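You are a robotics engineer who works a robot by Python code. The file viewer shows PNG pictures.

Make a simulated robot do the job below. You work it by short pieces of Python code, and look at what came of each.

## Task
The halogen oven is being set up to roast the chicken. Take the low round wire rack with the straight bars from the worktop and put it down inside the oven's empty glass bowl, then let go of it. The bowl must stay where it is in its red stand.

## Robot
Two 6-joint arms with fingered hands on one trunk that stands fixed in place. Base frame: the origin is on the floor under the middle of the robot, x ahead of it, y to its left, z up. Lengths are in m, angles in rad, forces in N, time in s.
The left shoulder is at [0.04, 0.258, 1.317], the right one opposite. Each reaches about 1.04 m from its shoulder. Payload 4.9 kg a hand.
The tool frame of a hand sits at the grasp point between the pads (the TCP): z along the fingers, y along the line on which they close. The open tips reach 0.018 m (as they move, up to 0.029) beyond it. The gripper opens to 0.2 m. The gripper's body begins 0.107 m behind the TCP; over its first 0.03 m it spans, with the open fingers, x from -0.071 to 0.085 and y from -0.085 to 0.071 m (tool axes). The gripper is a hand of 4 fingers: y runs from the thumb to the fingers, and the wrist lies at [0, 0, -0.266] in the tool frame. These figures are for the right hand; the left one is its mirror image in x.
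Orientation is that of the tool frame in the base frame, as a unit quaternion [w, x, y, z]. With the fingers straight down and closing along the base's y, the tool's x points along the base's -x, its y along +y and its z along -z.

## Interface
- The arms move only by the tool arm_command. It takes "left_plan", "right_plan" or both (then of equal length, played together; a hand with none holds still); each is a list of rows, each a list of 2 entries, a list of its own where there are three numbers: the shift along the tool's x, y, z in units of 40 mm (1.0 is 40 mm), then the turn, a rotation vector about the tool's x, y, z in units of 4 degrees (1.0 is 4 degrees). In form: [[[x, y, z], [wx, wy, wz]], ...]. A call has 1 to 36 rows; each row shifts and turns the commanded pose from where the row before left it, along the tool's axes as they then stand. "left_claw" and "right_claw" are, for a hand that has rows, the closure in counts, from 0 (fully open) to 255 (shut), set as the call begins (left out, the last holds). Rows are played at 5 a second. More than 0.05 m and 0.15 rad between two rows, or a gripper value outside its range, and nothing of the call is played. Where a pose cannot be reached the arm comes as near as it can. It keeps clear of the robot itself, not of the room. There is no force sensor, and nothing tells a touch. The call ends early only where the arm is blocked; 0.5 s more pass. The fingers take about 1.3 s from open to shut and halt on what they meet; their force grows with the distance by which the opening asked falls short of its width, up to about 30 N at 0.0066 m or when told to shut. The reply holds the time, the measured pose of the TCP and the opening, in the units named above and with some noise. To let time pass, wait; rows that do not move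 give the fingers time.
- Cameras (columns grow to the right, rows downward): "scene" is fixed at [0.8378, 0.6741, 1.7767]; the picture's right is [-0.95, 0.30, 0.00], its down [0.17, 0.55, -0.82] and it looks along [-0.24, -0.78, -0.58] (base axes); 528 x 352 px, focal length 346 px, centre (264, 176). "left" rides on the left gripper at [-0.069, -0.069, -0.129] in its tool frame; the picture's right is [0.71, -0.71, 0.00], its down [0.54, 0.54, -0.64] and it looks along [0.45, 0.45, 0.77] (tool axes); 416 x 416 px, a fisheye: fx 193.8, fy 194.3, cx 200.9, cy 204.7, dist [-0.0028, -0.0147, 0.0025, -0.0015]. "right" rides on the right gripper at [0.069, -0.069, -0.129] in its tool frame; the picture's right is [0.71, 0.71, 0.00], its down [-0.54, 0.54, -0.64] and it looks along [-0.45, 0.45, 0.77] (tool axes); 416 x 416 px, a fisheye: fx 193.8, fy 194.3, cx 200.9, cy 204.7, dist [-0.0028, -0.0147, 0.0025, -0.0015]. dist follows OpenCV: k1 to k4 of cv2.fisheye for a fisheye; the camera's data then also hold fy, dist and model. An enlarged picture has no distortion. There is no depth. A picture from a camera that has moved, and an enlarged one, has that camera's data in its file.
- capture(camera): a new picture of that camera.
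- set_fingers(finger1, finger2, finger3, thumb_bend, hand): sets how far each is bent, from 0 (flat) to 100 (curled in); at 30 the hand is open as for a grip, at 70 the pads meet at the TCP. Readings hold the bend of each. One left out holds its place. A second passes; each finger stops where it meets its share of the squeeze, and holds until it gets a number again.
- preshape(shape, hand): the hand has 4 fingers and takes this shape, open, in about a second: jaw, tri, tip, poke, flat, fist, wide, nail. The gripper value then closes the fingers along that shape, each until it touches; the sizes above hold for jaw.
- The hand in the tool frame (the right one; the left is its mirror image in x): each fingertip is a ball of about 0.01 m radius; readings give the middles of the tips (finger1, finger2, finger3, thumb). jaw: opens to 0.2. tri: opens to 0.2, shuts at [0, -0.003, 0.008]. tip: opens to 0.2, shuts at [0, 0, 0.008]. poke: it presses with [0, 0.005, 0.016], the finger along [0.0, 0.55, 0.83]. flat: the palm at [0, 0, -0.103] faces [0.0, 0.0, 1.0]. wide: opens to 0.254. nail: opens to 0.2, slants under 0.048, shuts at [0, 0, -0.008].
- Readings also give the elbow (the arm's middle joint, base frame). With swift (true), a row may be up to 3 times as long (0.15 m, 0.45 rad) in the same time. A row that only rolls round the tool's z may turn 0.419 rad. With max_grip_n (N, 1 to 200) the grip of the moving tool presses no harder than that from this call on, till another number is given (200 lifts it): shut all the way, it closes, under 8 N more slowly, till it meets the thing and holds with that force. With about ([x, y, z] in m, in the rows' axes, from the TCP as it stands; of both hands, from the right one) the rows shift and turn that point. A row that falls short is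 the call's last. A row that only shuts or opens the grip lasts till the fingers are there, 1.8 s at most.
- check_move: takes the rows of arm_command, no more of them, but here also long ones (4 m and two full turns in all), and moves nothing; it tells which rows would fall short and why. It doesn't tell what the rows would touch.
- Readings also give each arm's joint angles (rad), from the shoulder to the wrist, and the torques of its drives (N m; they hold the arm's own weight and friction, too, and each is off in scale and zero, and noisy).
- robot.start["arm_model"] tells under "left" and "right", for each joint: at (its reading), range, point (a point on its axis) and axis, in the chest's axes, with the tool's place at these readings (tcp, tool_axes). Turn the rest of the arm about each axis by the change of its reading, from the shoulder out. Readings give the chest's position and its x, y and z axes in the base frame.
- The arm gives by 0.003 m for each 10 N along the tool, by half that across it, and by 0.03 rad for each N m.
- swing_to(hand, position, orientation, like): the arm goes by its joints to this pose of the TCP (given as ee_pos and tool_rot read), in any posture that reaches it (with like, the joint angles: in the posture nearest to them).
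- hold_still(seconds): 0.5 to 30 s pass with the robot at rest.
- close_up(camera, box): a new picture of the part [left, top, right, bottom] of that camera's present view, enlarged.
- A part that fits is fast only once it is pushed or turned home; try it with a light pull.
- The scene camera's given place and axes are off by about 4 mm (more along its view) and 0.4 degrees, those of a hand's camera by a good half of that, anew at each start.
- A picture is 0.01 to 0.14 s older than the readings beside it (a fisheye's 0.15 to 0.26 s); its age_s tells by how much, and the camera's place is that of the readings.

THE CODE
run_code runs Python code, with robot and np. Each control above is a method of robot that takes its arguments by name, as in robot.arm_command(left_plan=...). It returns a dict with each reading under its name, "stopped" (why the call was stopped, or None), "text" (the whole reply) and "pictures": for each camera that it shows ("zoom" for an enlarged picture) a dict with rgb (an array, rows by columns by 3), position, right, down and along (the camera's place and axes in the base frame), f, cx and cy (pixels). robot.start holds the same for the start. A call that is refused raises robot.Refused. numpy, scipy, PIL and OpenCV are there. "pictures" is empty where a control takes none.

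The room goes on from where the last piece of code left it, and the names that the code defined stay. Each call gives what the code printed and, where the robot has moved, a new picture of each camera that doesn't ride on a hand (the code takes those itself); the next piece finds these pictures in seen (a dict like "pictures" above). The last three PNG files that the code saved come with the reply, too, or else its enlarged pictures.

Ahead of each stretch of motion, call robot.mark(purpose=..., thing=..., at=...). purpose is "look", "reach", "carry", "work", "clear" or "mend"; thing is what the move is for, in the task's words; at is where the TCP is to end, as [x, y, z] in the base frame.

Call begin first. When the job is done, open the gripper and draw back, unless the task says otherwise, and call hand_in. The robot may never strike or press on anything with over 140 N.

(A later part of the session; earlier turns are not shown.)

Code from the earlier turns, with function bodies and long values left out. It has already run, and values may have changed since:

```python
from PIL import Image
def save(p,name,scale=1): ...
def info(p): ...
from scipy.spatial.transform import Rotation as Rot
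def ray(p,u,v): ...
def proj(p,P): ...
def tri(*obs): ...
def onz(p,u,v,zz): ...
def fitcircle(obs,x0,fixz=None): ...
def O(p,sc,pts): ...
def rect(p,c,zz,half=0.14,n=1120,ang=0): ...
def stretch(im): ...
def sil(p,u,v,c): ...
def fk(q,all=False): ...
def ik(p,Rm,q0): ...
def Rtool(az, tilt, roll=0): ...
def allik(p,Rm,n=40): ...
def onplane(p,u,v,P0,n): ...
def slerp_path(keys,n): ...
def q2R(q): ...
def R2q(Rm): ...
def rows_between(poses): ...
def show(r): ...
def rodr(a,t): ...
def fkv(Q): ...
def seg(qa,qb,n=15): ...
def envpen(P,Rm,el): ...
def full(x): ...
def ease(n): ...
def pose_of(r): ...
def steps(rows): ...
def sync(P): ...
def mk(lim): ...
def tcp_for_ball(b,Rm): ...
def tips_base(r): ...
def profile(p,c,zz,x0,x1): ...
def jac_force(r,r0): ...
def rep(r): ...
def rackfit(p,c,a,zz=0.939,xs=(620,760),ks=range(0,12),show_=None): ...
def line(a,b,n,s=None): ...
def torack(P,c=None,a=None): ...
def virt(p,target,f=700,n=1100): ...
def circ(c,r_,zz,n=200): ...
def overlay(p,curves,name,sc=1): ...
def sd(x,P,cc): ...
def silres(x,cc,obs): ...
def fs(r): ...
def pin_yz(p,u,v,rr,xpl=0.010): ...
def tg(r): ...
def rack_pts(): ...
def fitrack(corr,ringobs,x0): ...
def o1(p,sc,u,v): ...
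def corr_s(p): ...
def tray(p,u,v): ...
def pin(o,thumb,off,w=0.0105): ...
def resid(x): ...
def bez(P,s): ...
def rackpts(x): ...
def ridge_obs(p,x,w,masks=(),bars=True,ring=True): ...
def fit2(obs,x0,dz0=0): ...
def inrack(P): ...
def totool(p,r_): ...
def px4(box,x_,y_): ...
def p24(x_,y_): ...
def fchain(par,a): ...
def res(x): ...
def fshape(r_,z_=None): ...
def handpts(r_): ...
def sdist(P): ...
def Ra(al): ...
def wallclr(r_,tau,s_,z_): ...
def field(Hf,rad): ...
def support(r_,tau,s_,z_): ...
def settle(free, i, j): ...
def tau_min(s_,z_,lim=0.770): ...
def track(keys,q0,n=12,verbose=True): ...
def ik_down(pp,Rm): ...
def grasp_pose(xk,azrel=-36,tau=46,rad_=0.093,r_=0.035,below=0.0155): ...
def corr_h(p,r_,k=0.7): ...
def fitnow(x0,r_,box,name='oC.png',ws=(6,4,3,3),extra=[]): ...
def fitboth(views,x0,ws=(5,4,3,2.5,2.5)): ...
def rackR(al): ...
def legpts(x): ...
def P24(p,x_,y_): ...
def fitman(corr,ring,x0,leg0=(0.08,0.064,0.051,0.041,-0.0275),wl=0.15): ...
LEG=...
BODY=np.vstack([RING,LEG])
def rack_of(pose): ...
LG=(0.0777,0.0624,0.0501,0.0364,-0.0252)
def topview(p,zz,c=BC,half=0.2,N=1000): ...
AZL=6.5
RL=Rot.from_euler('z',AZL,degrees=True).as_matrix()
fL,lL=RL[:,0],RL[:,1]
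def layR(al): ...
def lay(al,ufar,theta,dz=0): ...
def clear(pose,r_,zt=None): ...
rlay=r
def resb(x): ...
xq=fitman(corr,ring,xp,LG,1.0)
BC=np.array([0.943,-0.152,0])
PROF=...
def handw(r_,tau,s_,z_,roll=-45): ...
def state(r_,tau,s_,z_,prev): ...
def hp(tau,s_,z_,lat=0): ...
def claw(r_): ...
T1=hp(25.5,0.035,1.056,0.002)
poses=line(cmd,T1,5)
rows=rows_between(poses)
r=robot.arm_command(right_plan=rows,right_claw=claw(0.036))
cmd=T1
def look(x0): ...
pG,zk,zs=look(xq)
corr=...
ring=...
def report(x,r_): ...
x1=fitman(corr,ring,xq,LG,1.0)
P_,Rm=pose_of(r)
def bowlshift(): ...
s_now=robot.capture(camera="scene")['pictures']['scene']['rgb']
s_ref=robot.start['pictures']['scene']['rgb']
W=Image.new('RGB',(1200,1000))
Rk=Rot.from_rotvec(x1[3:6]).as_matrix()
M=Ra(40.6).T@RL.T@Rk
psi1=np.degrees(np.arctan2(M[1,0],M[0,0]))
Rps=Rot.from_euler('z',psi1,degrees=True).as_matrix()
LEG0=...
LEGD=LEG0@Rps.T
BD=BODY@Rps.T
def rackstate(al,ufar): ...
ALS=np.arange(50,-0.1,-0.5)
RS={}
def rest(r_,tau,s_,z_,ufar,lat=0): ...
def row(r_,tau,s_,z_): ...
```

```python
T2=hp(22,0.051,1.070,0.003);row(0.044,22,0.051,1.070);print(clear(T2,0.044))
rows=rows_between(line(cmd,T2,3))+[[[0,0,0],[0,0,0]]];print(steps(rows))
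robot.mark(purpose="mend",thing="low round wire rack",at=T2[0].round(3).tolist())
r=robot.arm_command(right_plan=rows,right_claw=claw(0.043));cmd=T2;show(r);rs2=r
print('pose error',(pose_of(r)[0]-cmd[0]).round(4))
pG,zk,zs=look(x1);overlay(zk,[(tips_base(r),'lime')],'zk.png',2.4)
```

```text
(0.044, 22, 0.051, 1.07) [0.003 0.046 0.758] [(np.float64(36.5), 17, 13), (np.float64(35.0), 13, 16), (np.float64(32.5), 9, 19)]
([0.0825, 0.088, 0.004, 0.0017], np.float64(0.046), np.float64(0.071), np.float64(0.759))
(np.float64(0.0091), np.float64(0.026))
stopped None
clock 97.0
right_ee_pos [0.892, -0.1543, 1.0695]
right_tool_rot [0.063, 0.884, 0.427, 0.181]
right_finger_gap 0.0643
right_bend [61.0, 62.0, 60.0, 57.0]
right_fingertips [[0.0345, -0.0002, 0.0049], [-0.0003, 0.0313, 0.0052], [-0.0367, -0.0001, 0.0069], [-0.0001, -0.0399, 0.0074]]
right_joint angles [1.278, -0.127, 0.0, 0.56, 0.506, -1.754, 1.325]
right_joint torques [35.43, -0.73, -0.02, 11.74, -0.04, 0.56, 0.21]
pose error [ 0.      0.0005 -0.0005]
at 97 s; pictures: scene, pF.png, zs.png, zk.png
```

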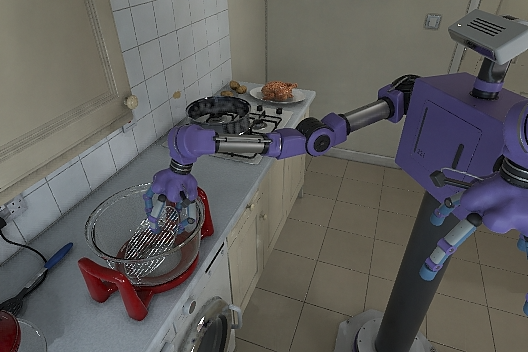

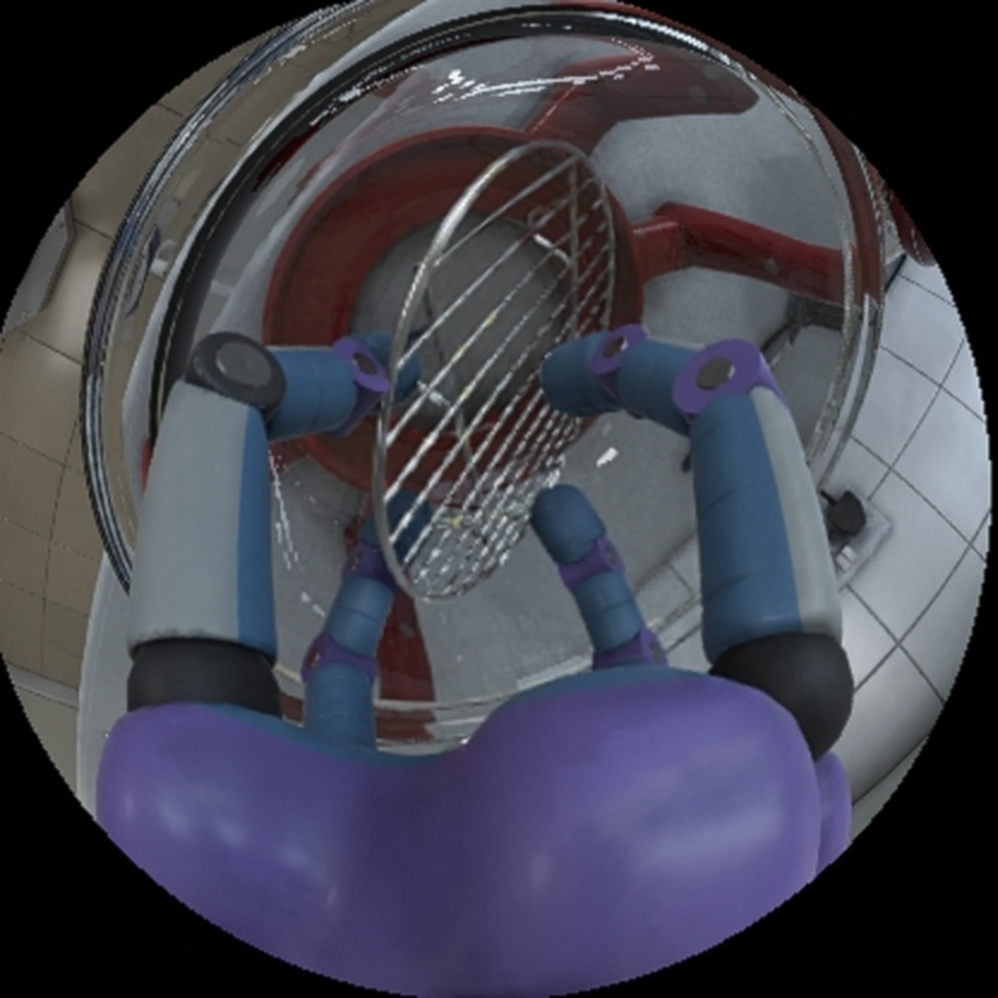

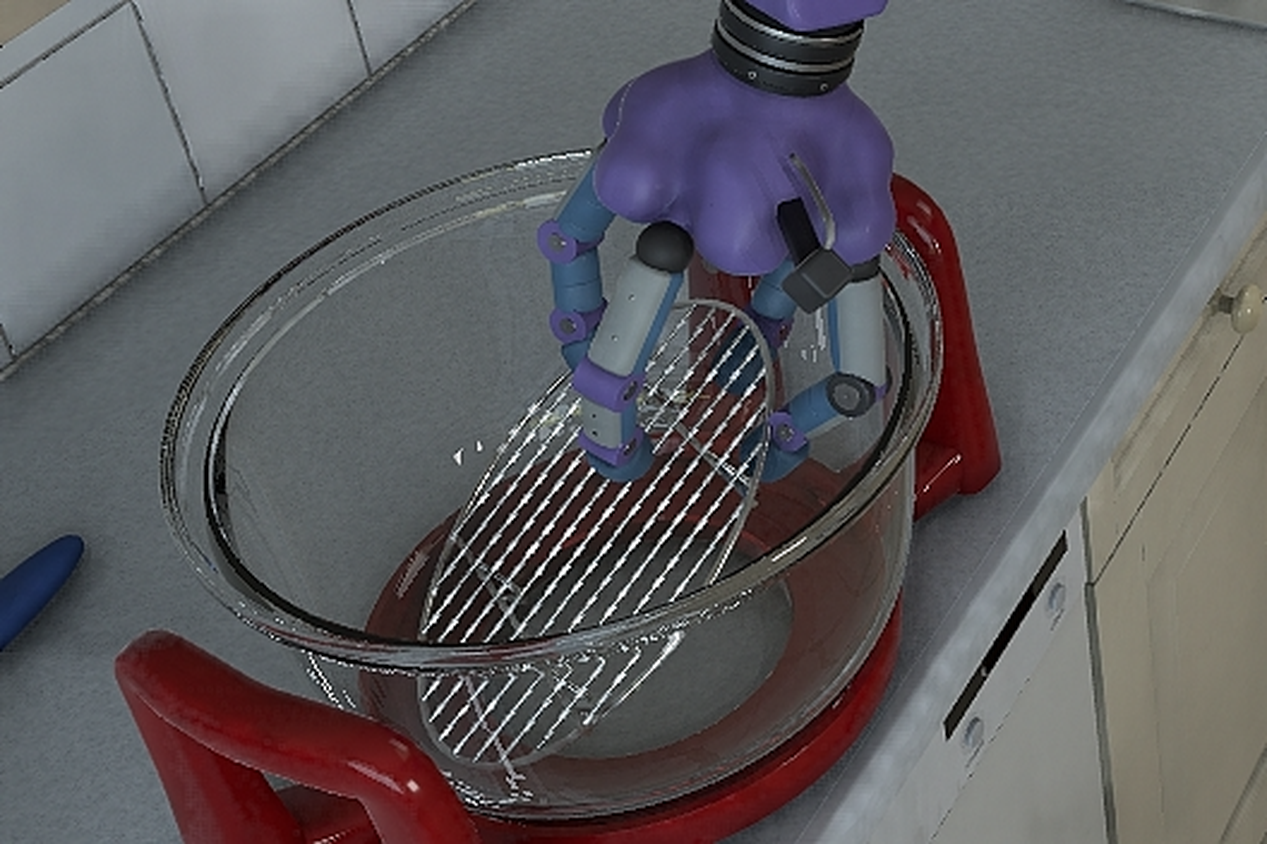

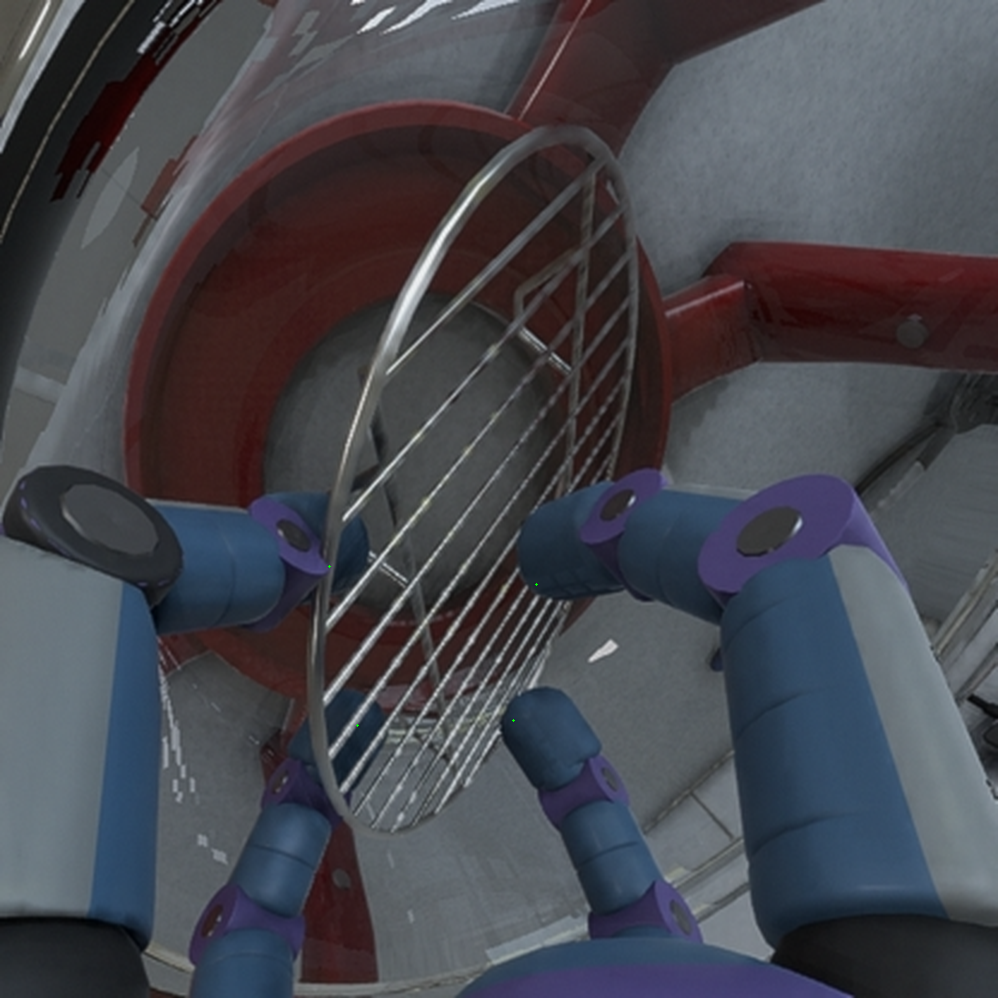

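```python
corr=[(lambda L:(0.058,L[1],L[4]),P24(zk,520,294),1),(lambda L:(0.058,L[2],L[4]),P24(zk,519,328),1),(lambda L:(0.058,L[3],-0.003),P24(zk,572,374),1),(lambda L:(0.058,0.101,-0.003),P24(zk,595,165),.5),(lambda L:(-0.058,0.101,-0.003),P24(zk,367,372),.5),(lambda L:(-0.058,L[3],-0.003),P24(zk,412,586),1)]
ring=[(P24(zk,*a),1) for a in [(565,133),(520,150),(460,215),(410,300),(370,400),(340,500),(320,610),(314,700),(330,785),(355,820),(395,830),(622,190),(634,280),(630,380),(612,470)]]
x2=fitman(corr,ring,x1,LG,1.0);Rk=report(x2,r)
M=Ra(np.degrees(np.arccos(Rk[2,2]))).T@RL.T@Rk;print('psi',np.degrees(np.arctan2(M[1,0],M[0,0])))
for st in [(0.04,22,0.051,1.07),(0.06,23,0.041,1.067),(0.07,24,0.036,1.064),(0.08,25,0.031,1.06),(0.09,26,0.026,1.052),(0.09,27,0.022,1.04),(0.1,28,0.018,1.022),(0.1,29,0.015,1.01)]: row(*st)
```

```text
res 0.0012 0.0003
slant 37.5 dip az 0.9 centre [ 0.0058 -0.0011  1.0037]
lowest [ 0.0976 -0.0135  0.9328] min clearance 0.0012 [ 0.098 -0.013  0.933]
tips in rack [[-0.0547  0.0518  0.0345  0.0753]
 [-0.0707  0.0077  0.0351  0.0711]
 [-0.0943  0.0093 -0.0067  0.0948]
 [-0.0777  0.0605 -0.0121  0.0984]]
psi 18.86822976098244
(0.04, 22, 0.051, 1.07) [0.005 0.046 0.758] [(np.float64(37.0), 19, 12), (np.float64(35.5), 16, 15), (np.float64(33.0), 12, 19)]
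(0.06, 23, 0.041, 1.067) [0.001 0.044 0.764] [(np.float64(35.0), 16, 4), (np.float64(33.5), 13, 7), (np.float64(31.0), 9, 11)]
(0.07, 24, 0.036, 1.064) [0.    0.04  0.765] [(np.float64(33.5), 15, 0), (np.float64(32.0), 12, 3), (np.float64(29.5), 8, 8)]
(0.08, 25, 0.031, 1.06) [0.    0.035 0.766] [(np.float64(32.0), 14, -2), (np.float64(30.5), 11, 2), (np.float64(28.0), 7, 6)]
(0.09, 26, 0.026, 1.052) [0.001 0.027 0.767] [(np.float64(30.0), 14, 2), (np.float64(28.0), 10, 2), (np.float64(25.5), 6, 4)]
(0.09, 27, 0.022, 1.04) [0.002 0.019 0.767] [(np.float64(29.0), 22, 3), (np.float64(27.0), 18, 3), (np.float64(23.5), 13, 2)]
(0.1, 28, 0.018, 1.022) [0.002 0.012 0.768] [(np.float64(27.0), 22, 4), (np.float64(24.5), 18, 5), (np.float64(20.5), 13, 5)]
(0.1, 29, 0.015, 1.01) [0.003 0.007 0.769] [(np.float64(29.0), 29, 12), (np.float64(24.0), 24, 5), (np.float64(20.0), 19, 6)]
at 97 s; pictures: none, as the robot has not moved
```

```python
T3=hp(24,0.037,1.064,0.003)
rows=rows_between(line(cmd,T3,2,np.array([0,0.45,1])))+[[[0,0,0],[0,0,0]]]
robot.mark(purpose="carry",thing="low round wire rack",at=T3[0].round(3).tolist())
r=robot.arm_command(right_plan=rows,right_claw=claw(0.068));cmd=T3;show(r);rs3=r
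print('pose error',(pose_of(r)[0]-cmd[0]).round(4))
pG,zk,zs=look(x2);overlay(zk,[(tips_base(r),'lime')],'zk.png',2.4)
```

```text
stopped None
clock 99.5
right_ee_pos [0.9067, -0.1536, 1.0653]
right_tool_rot [0.068, 0.881, 0.425, 0.196]
right_finger_gap 0.1186
right_bend [47.0, 47.0, 47.0, 46.0]
right_fingertips [[0.0668, -0.0002, 0.0078], [0.0002, 0.0688, 0.0082], [-0.0686, 0.0002, 0.0077], [0.0004, -0.0717, 0.0077]]
right_joint angles [1.318, -0.124, 0.0, 0.463, 0.459, -1.63, 1.276]
right_joint torques [34.46, -1.75, 0.18, 12.26, -0.05, 0.48, 0.22]
pose error [ 0.0008 -0.0004  0.0013]
at 99 s; pictures: scene, pF.png, zs.png, zk.png
```

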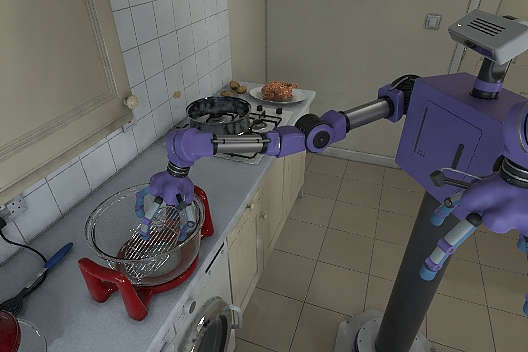

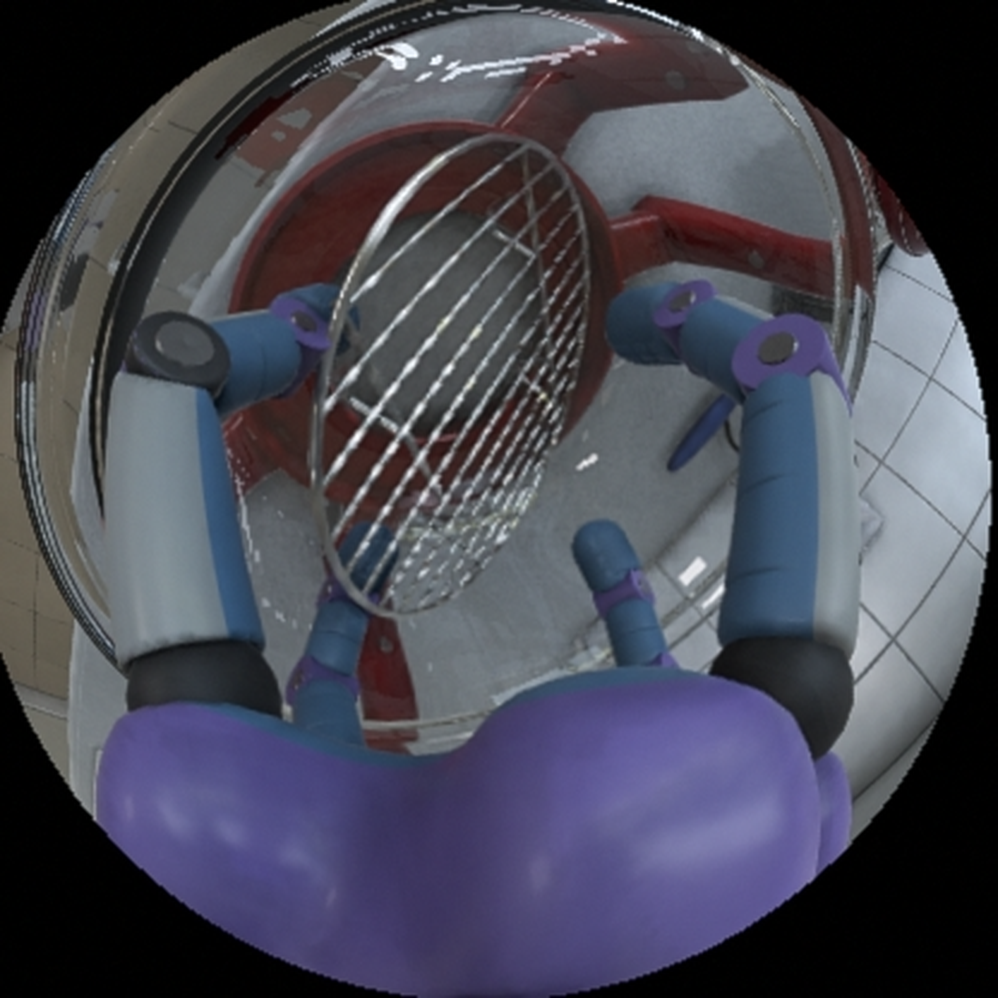

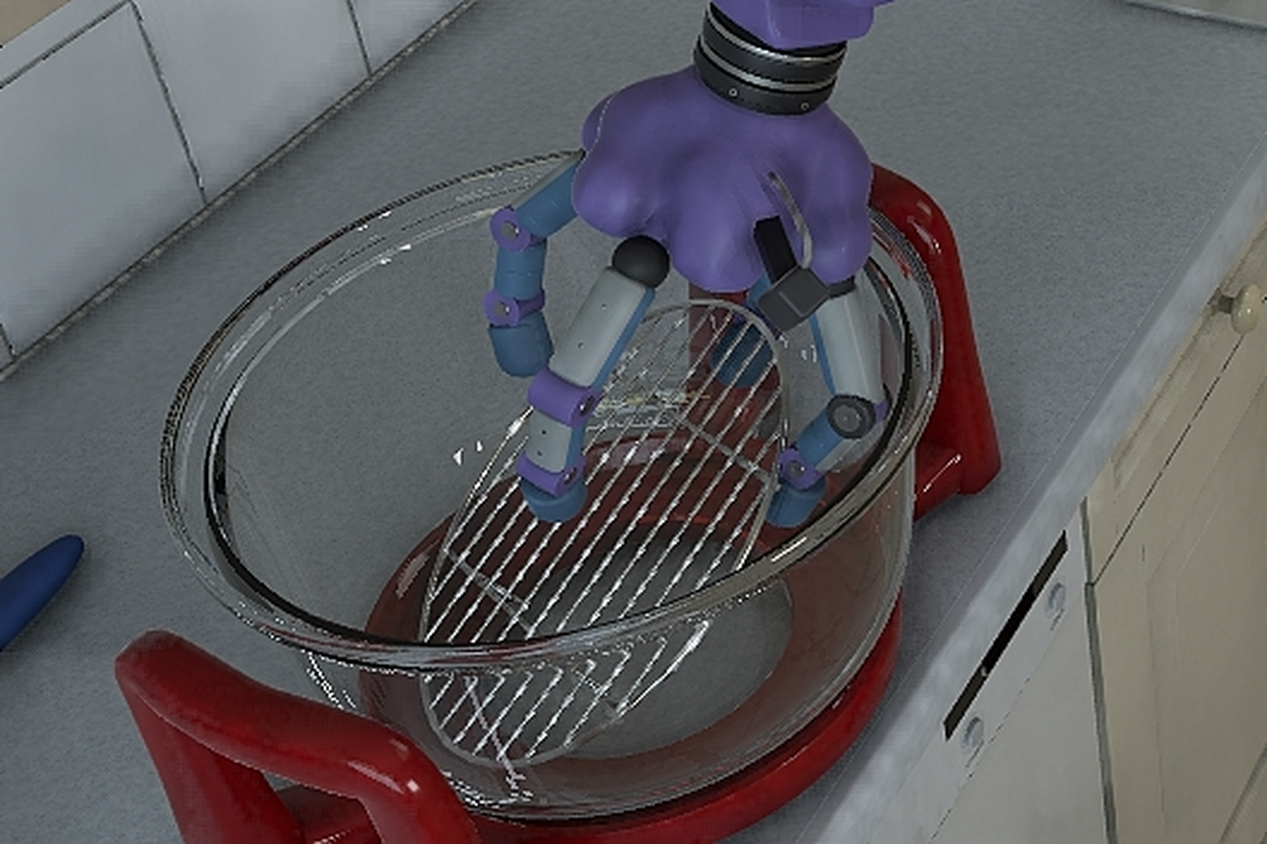

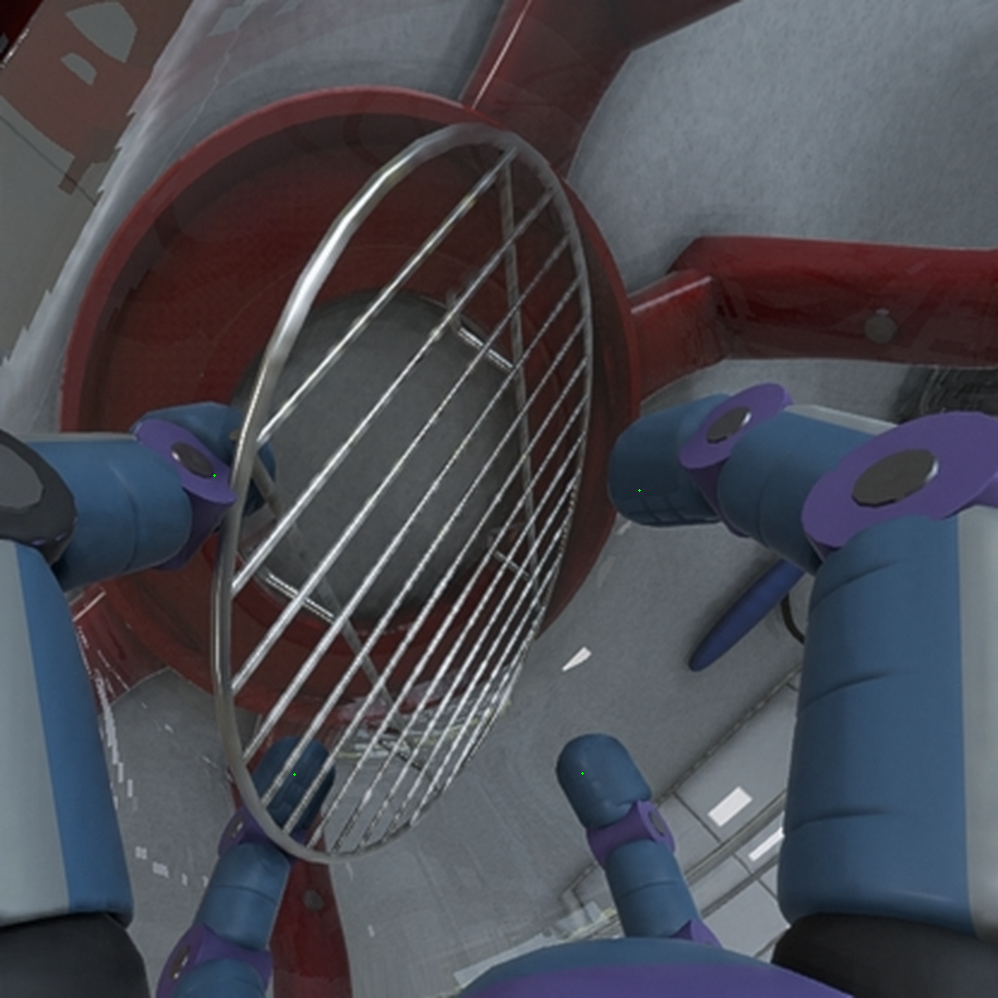

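```python
corr=[(lambda L:(0.058,L[2],L[4]),P24(zk,458,329),1),(lambda L:(0.058,L[3],-0.003),P24(zk,512,369),1),(lambda L:(0.058,0.101,-0.003),P24(zk,503,152),.5),(lambda L:(-0.058,L[2],L[4]),P24(zk,262,575),1),(lambda L:(-0.058,L[3],-0.003),P24(zk,333,618),1)]
ring=[(P24(zk,*a),1) for a in [(480,131),(430,145),(370,198),(310,280),(268,385),(240,480),(222,600),(224,700),(245,790),(285,843),(335,858),(410,825),(470,755),(540,620),(580,470),(589,350),(575,230),(540,165)]]
x3=fitman(corr,ring,x2,LG,1.0);Rk=report(x3,r)
M=Ra(np.degrees(np.arccos(Rk[2,2]))).T@RL.T@Rk;print('psi',np.degrees(np.arctan2(M[1,0],M[0,0])))
H,rad=handpts(0.07);P_,Rm=pose_of(r);Q=((H[[2,3]]@Rm.T+P_)-x3[:3])@Rk
for f in Q:
    rho=np.hypot(f[:,0],f[:,1]);d=np.hypot(rho-0.1166,f[:,2]);print('ring to finger axis',d.min().round(4),d.argmin(),'leg',np.linalg.norm(f[:,None]-LEG0[None],axis=2).min().round(4))
print(clear((P_,Rm),0.07))
overlay(zk,[(rackpts(x3[:6]),'red'),(legpts(x3),'yellow'),(tips_base(r),'lime')],'zk.png',2.4)
```

```text
res 0.0028 0.0003
slant 35.3 dip az 3.9 centre [ 0.0029 -0.0026  1.0035]
lowest [ 0.098  -0.0053  0.9361] min clearance 0.0043 [ 0.098 -0.005  0.936]
tips in rack [[-0.012   0.0644  0.063   0.0655]
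 [-0.0493 -0.0239  0.0667  0.0548]
 [-0.0962 -0.0059 -0.0165  0.0964]
 [-0.0572  0.0858 -0.0208  0.1031]]
psi 23.657446346258663
ring to finger axis 0.0161 20 leg 0.0415
ring to finger axis 0.0193 21 leg 0.0152
([0.0704, 0.0752, 0.0015, -0.0009], np.float64(0.041), np.float64(0.066), np.float64(0.765))
at 99 s; pictures: zk.png
```

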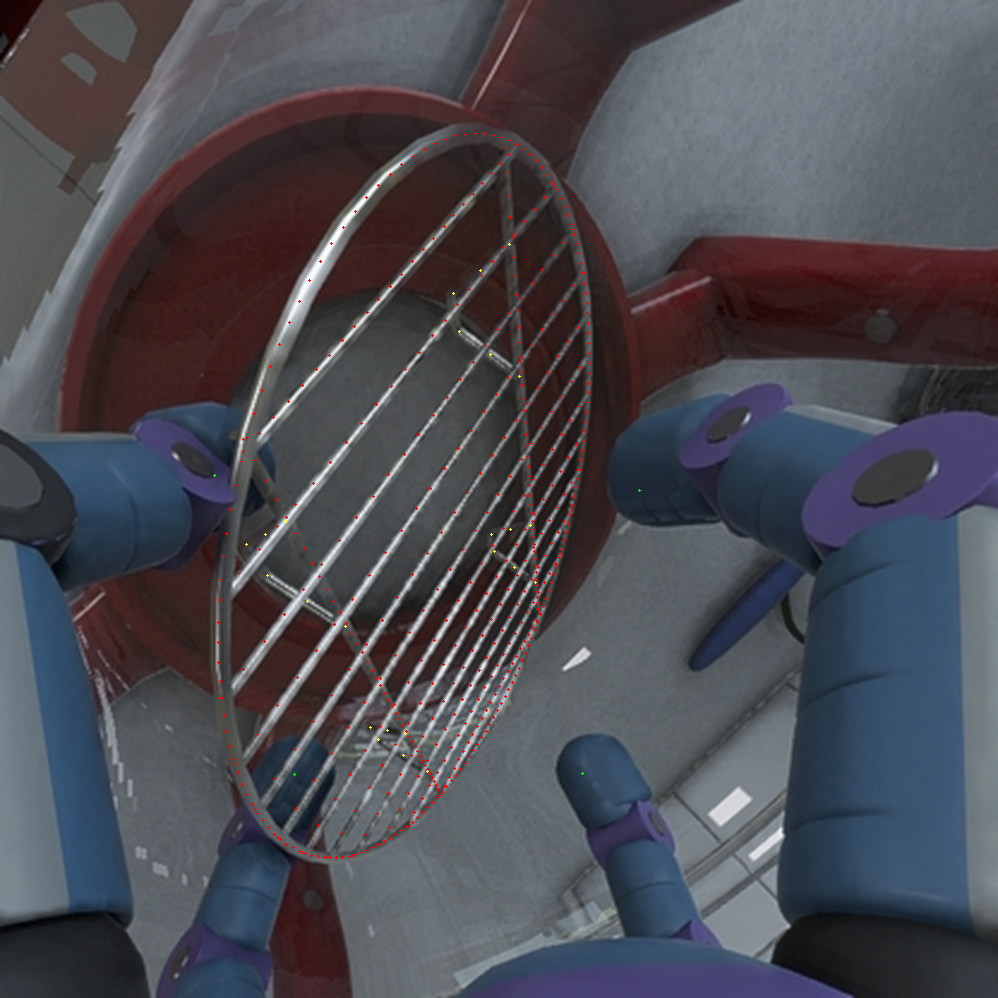

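```python
keys=[(25,0.031,1.061),(26,0.025,1.053),(27,0.0215,1.042),(28,0.0185,1.030),(28.7,0.0165,1.020),(29.2,0.0152,1.014),(29.4,0.015,1.012)]
poses=[cmd]+[hp(t,s_,z_,0.001) for t,s_,z_ in keys]
for pose in poses: print(clear(pose,0.09))
rows=rows_between(poses);print(steps(rows),robot.check_move(right_plan=rows)['text'])
robot.mark(purpose="carry",thing="low round wire rack",at=poses[-1][0].round(3).tolist())
r=robot.arm_command(right_plan=rows,right_claw=claw(0.09));cmd=poses[-1];show(r);rs4=r
print('pose error',(pose_of(r)[0]-cmd[0]).round(4))
pG,zk,zs=look(x3)
zk=corr_h(robot.close_up(camera="right",box=[60,30,320,290])['pictures']['zoom'],r);overlay(zk,[(tips_base(r),'lime')],'zk.png',2.4)
```

```text
([0.0607, 0.0662, -0.005, -0.0078], np.float64(0.04), np.float64(0.064), np.float64(0.764))
([0.0605, 0.0623, -0.0016, -0.0026], np.float64(0.036), np.float64(0.061), np.float64(0.766))
([0.0572, 0.059, 0.0022, 0.0012], np.float64(0.029), np.float64(0.053), np.float64(0.768))
([0.0549, 0.0567, 0.0035, 0.0024], np.float64(0.021), np.float64(0.042), np.float64(0.768))
([0.0526, 0.0543, 0.0042, 0.0031], np.float64(0.015), np.float64(0.03), np.float64(0.768))
([0.0507, 0.0524, 0.0045, 0.0034], np.float64(0.011), np.float64(0.021), np.float64(0.768))
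([0.0496, 0.0512, 0.0048, 0.0037], np.float64(0.008), np.float64(0.016), np.float64(0.768))
([0.0493, 0.051, 0.0047, 0.0036], np.float64(0.007), np.float64(0.014), np.float64(0.767))
(np.float64(0.0124), np.float64(0.017)) every row is in reach
right fingertips at the last pose, as now bent (base frame): [[0.968, -0.1, 1.028], [0.979, -0.195, 1.028], [0.896, -0.205, 0.981], [0.883, -0.107, 0.98]]
stopped None
clock 101.4
right_ee_pos [0.9268, -0.1526, 1.0149]
right_tool_rot [0.085, 0.871, 0.421, 0.237]
right_finger_gap 0.1491
right_bend [41.0, 40.0, 39.0, 40.0]
right_fingertips [[0.0827, -0.0003, 0.0089], [0.0004, 0.0839, 0.0085], [-0.0856, 0.0003, 0.0073], [-0.0001, -0.088, 0.0079]]
right_joint angles [1.255, -0.122, 0.0, 0.429, 0.353, -1.391, 1.178]
right_joint torques [33.88, -2.99, 0.21, 11.98, 0.89, 1.86, 0.29]
pose error [-0.0012  0.0001  0.0029]
at 101 s; pictures: scene, pF.png, zs.png, zk.png
```

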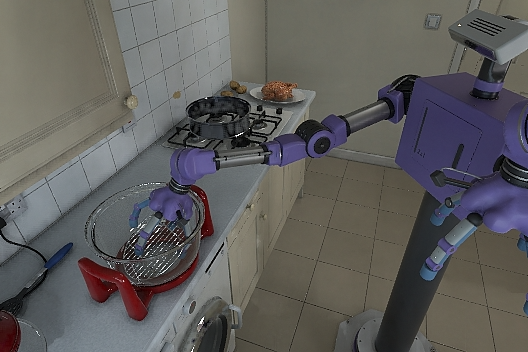

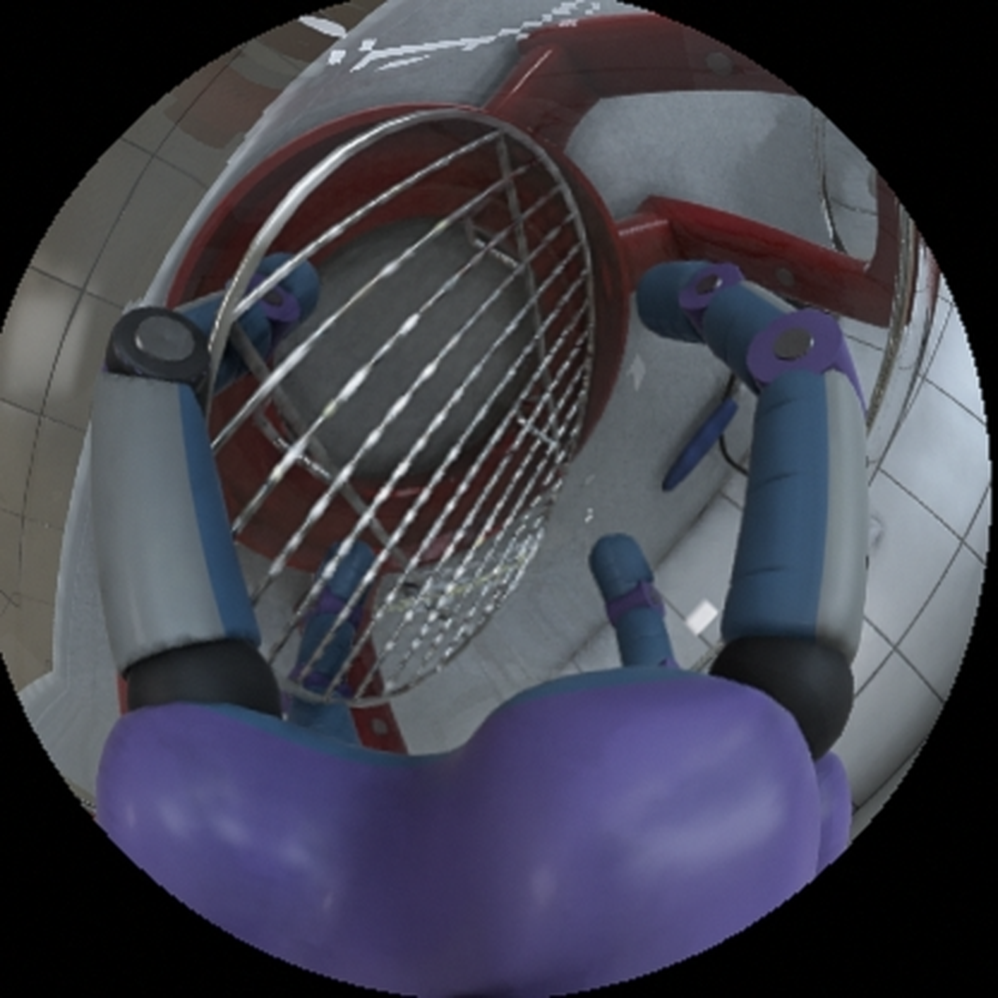

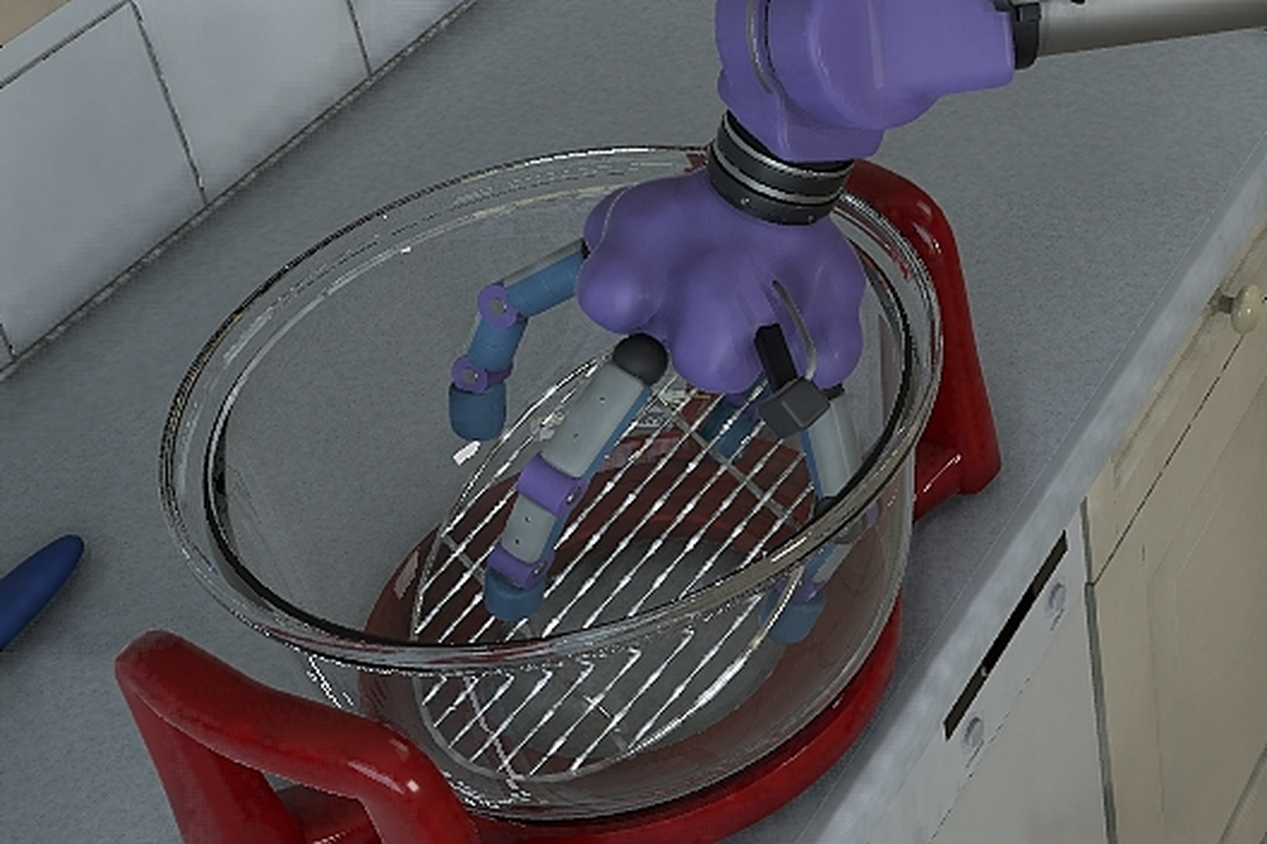

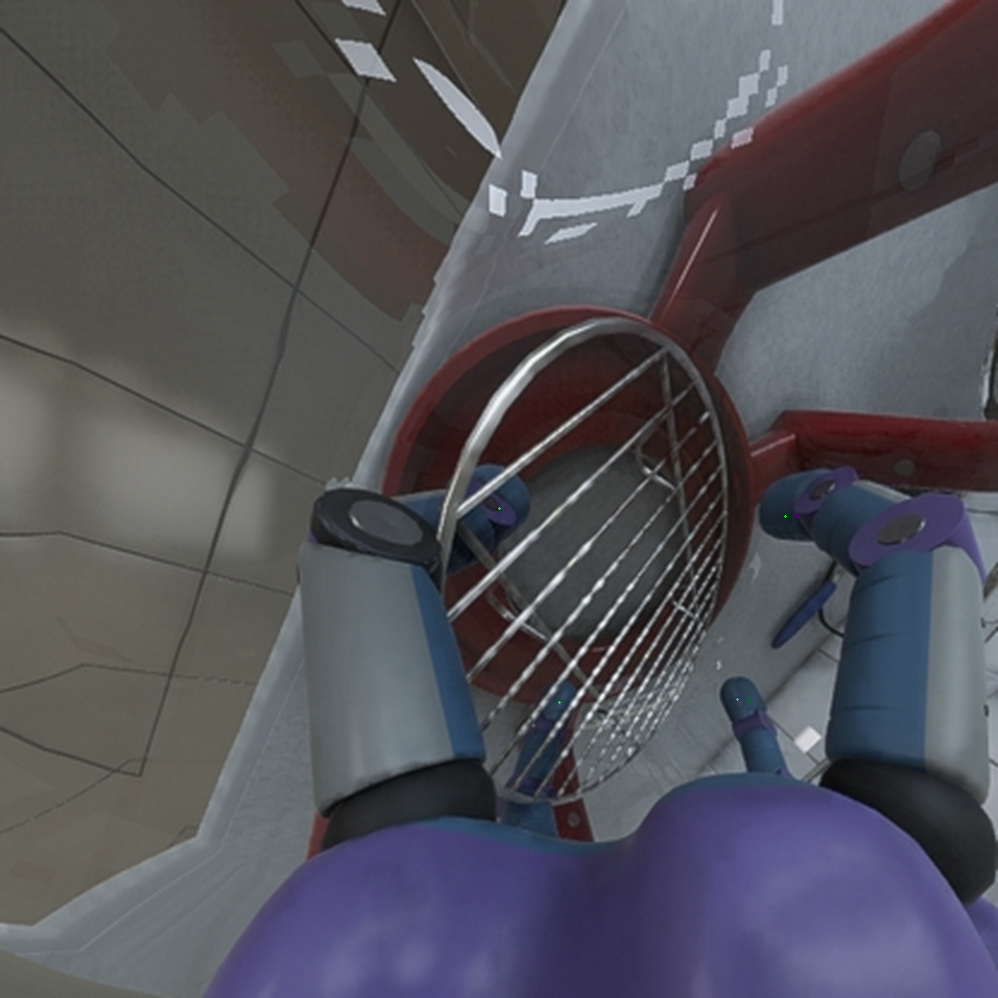

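```python
corr=[(lambda L:(0.058,L[2],L[4]),P24(pG,478,240),1),(lambda L:(0.058,L[3],-0.003),P24(pG,520,264),1),(lambda L:(0.058,0.101,-0.003),P24(pG,500,135),.5),(lambda L:(-0.058,0.101,-0.003),P24(pG,228,322),.5),(lambda L:(-0.058,L[3],-0.003),P24(pG,327,474),1),(lambda L:(0.058,-L[1],L[4]),P24(pG,520,421),.5)]
ring=[(P24(pG,*a),1) for a in [(450,114),(390,124),(330,165),(275,222),(235,290),(214,370),(530,141),(572,200),(592,290),(585,410),(560,500),(500,615),(420,685),(350,703)]]
x4=fitman(corr,ring,x3,LG,1.0);Rk=report(x4,r)
M=Ra(np.degrees(np.arccos(Rk[2,2]))).T@RL.T@Rk;print('psi',np.degrees(np.arctan2(M[1,0],M[0,0])))
H,rad=handpts(0.087);P_,Rm=pose_of(r);Q=((H[[2,3]]@Rm.T+P_)-x4[:3])@Rk
for f in Q:
    rho=np.hypot(f[:,0],f[:,1]);d=np.hypot(rho-0.1166,f[:,2]);print('ring to finger axis',d.min().round(4),d.argmin(),'leg',np.linalg.norm(f[:,None]-LEG0[None],axis=2).min().round(4))
print(clear((P_,Rm),0.087));print('feet',((LEG[[2,3,8,9,14,15,20,21]]@Rk.T+x4[:3]-BC)@RL).round(3))
print('force',jac_force(r,rs3).round(1))
overlay(pG,[(rackpts(x4[:6]),'red'),(legpts(x4),'yellow'),(tips_base(r),'lime')],'zk.png',2.4)
```

```text
res 0.0046 0.0005
slant 28.6 dip az 15.3 centre [-0.0012  0.0021  0.9911]
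lowest [0.0997 0.0195 0.9352] min clearance 0.0021 [0.1   0.02  0.935]
tips in rack [[ 0.0307  0.0461  0.0621  0.0554]
 [-0.0067 -0.0653  0.0553  0.0657]
 [-0.0669 -0.0394 -0.0451  0.0776]
 [-0.0281  0.0771 -0.0386  0.082 ]]
psi 18.55848029784525
ring to finger axis 0.0147 6 leg 0.0253
ring to finger axis 0.0118 7 leg 0.017
([0.0515, 0.0542, 0.0049, 0.0034], np.float64(0.008), np.float64(0.016), np.float64(0.767))
feet [[ 0.019  0.066  0.946]
 [ 0.015  0.078  0.947]
 [ 0.05  -0.029  0.937]
 [ 0.054 -0.04   0.936]
 [-0.077  0.029  1.001]
 [-0.08   0.041  1.002]
 [-0.045 -0.065  0.992]
 [-0.041 -0.077  0.991]]
force [-8.2 -2.5  3.6]
at 101 s; pictures: zk.png
```

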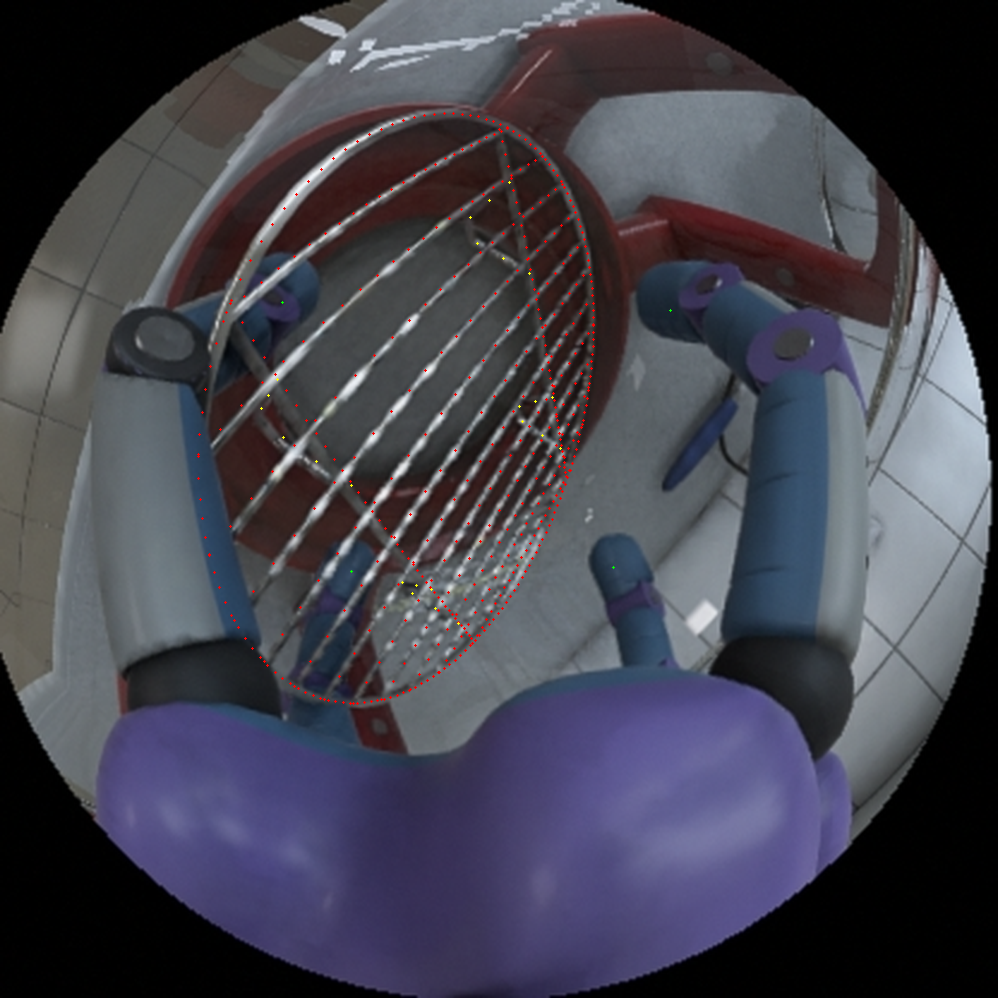

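```python
print(clear(pose_of(r),0.12))
robot.mark(purpose="clear",thing="low round wire rack",at=cmd[0].round(3).tolist())
r=robot.set_fingers(finger3=22,thumb_bend=25,hand="right");show(r);rs5=r
print('pose error',(pose_of(r)[0]-cmd[0]).round(4),'force',jac_force(r,rs3).round(1))
pG,zk,zs=look(x4)
```

```text
([0.025, 0.0274, -0.0032, -0.0047], np.float64(0.008), np.float64(0.016), np.float64(0.767))
stopped None
clock 102.8
right_ee_pos [0.9277, -0.1509, 1.0121]
right_tool_rot [0.083, 0.871, 0.421, 0.239]
right_finger_gap 0.1243
right_bend [39.0, 39.0, 29.0, 33.0]
right_fingertips [[0.0863, 0.0001, 0.0085], [0.0002, 0.0882, 0.0084], [-0.1123, 0.0002, 0.0052], [0.0, -0.11, 0.0069]]
right_joint angles [1.258, -0.122, 0.0, 0.417, 0.356, -1.379, 1.171]
right_joint torques [34.66, 0.13, 0.04, 12.66, -0.13, 0.87, 0.33]
pose error [-0.0003  0.0018  0.0001] force [-3.9  1.4  1.1]
at 103 s; pictures: scene, pF.png, zs.png
```

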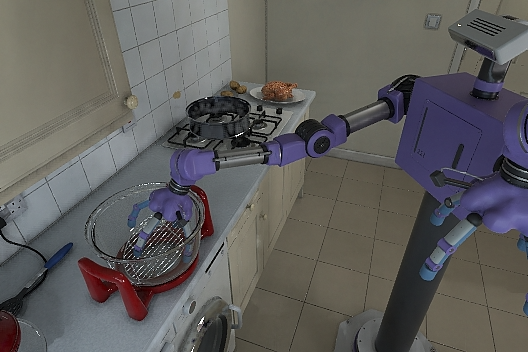

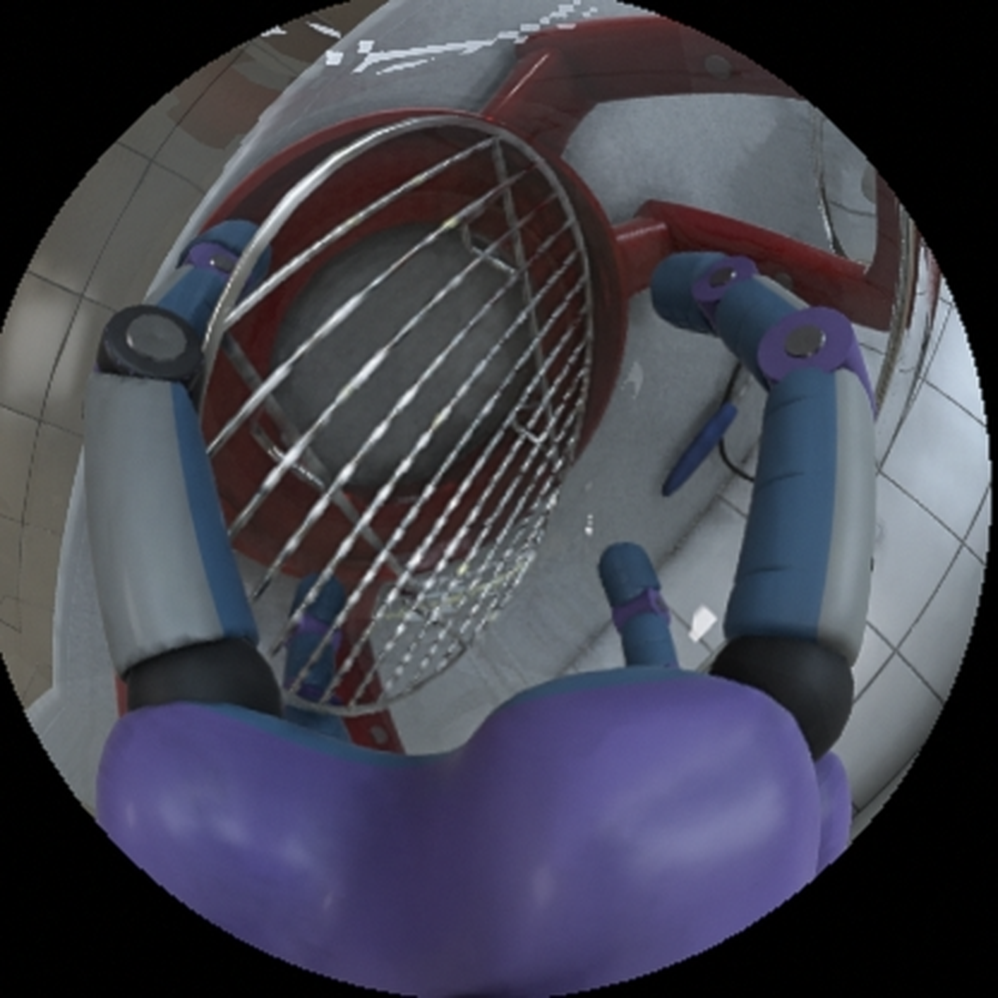

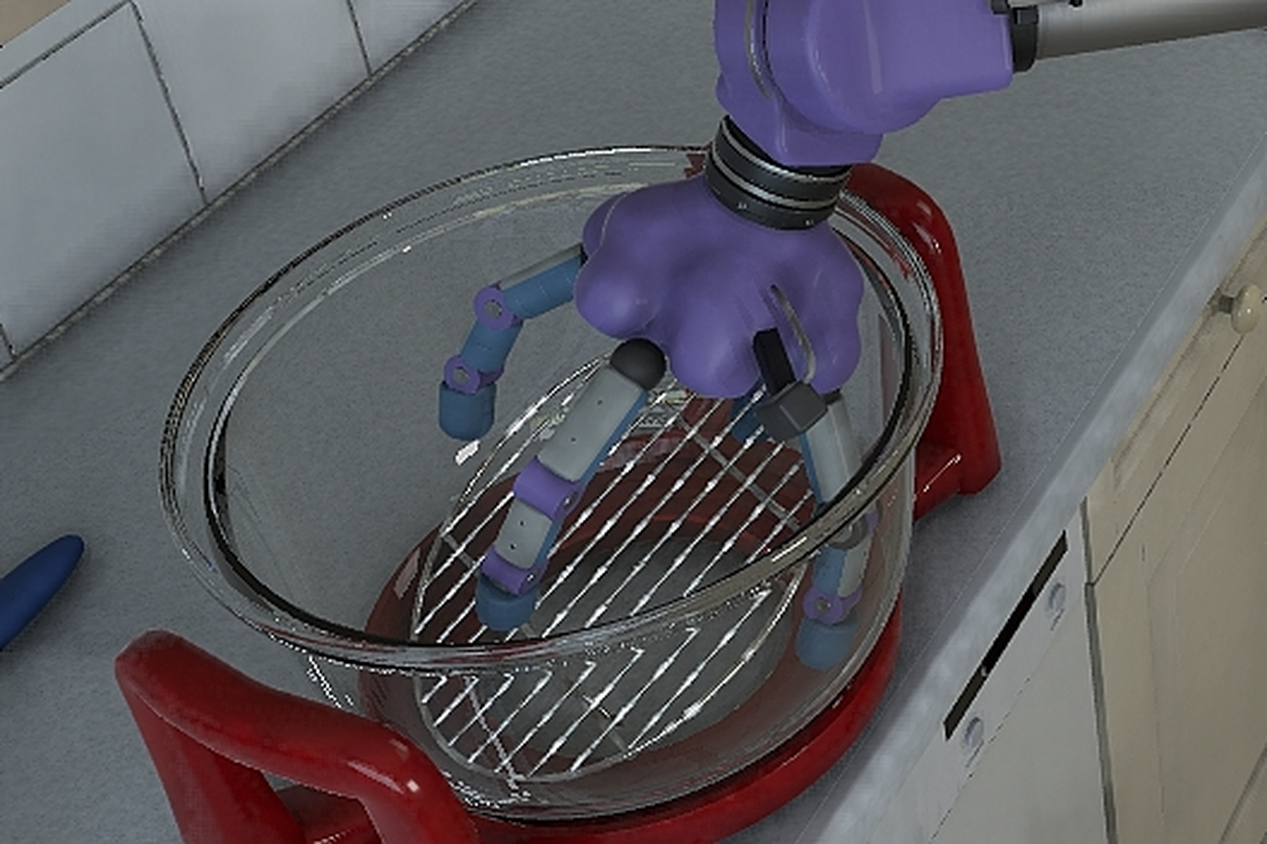

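```python
T6=hp(27.6,0.0175,1.045,0.0);print(clear(T6,0.118))
rows=rows_between(line(cmd,T6,5));print(steps(rows),robot.check_move(right_plan=rows)['text'])
robot.mark(purpose="mend",thing="low round wire rack",at=T6[0].round(3).tolist())
r=robot.arm_command(right_plan=rows);cmd=T6;show(r);rs6=r
print('pose error',(pose_of(r)[0]-cmd[0]).round(4),'force',jac_force(r,rs3).round(1))
pG,zk,zs=look(x4)
```

```text
([0.031, 0.031, -0.0007, -0.0007], np.float64(0.024), np.float64(0.045), np.float64(0.769))
(np.float64(0.0087), np.float64(0.008)) every row is in reach
right fingertips at the last pose, as now bent (base frame): [[0.976, -0.087, 1.065], [0.992, -0.209, 1.065], [0.867, -0.24, 1.003], [0.852, -0.084, 1.002]]
stopped None
clock 105.1
right_ee_pos [0.9261, -0.1544, 1.0441]
right_tool_rot [0.08, 0.875, 0.422, 0.224]
right_finger_gap 0.1312
right_bend [39.0, 39.0, 21.0, 31.0]
right_fingertips [[0.0863, 0.0001, 0.0085], [0.0002, 0.0882, 0.0084], [-0.1233, 0.0003, 0.0023], [-0.0004, -0.1185, 0.004]]
right_joint angles [1.33, -0.12, 0.0, 0.37, 0.384, -1.449, 1.201]
right_joint torques [35.71, -1.36, 0.22, 11.84, -0.05, 0.61, 0.23]
pose error [ 0.0005 -0.0004 -0.0009] force [ 1.3  0.5 -1.3]
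at 105 s; pictures: scene, pF.png, zs.png
```

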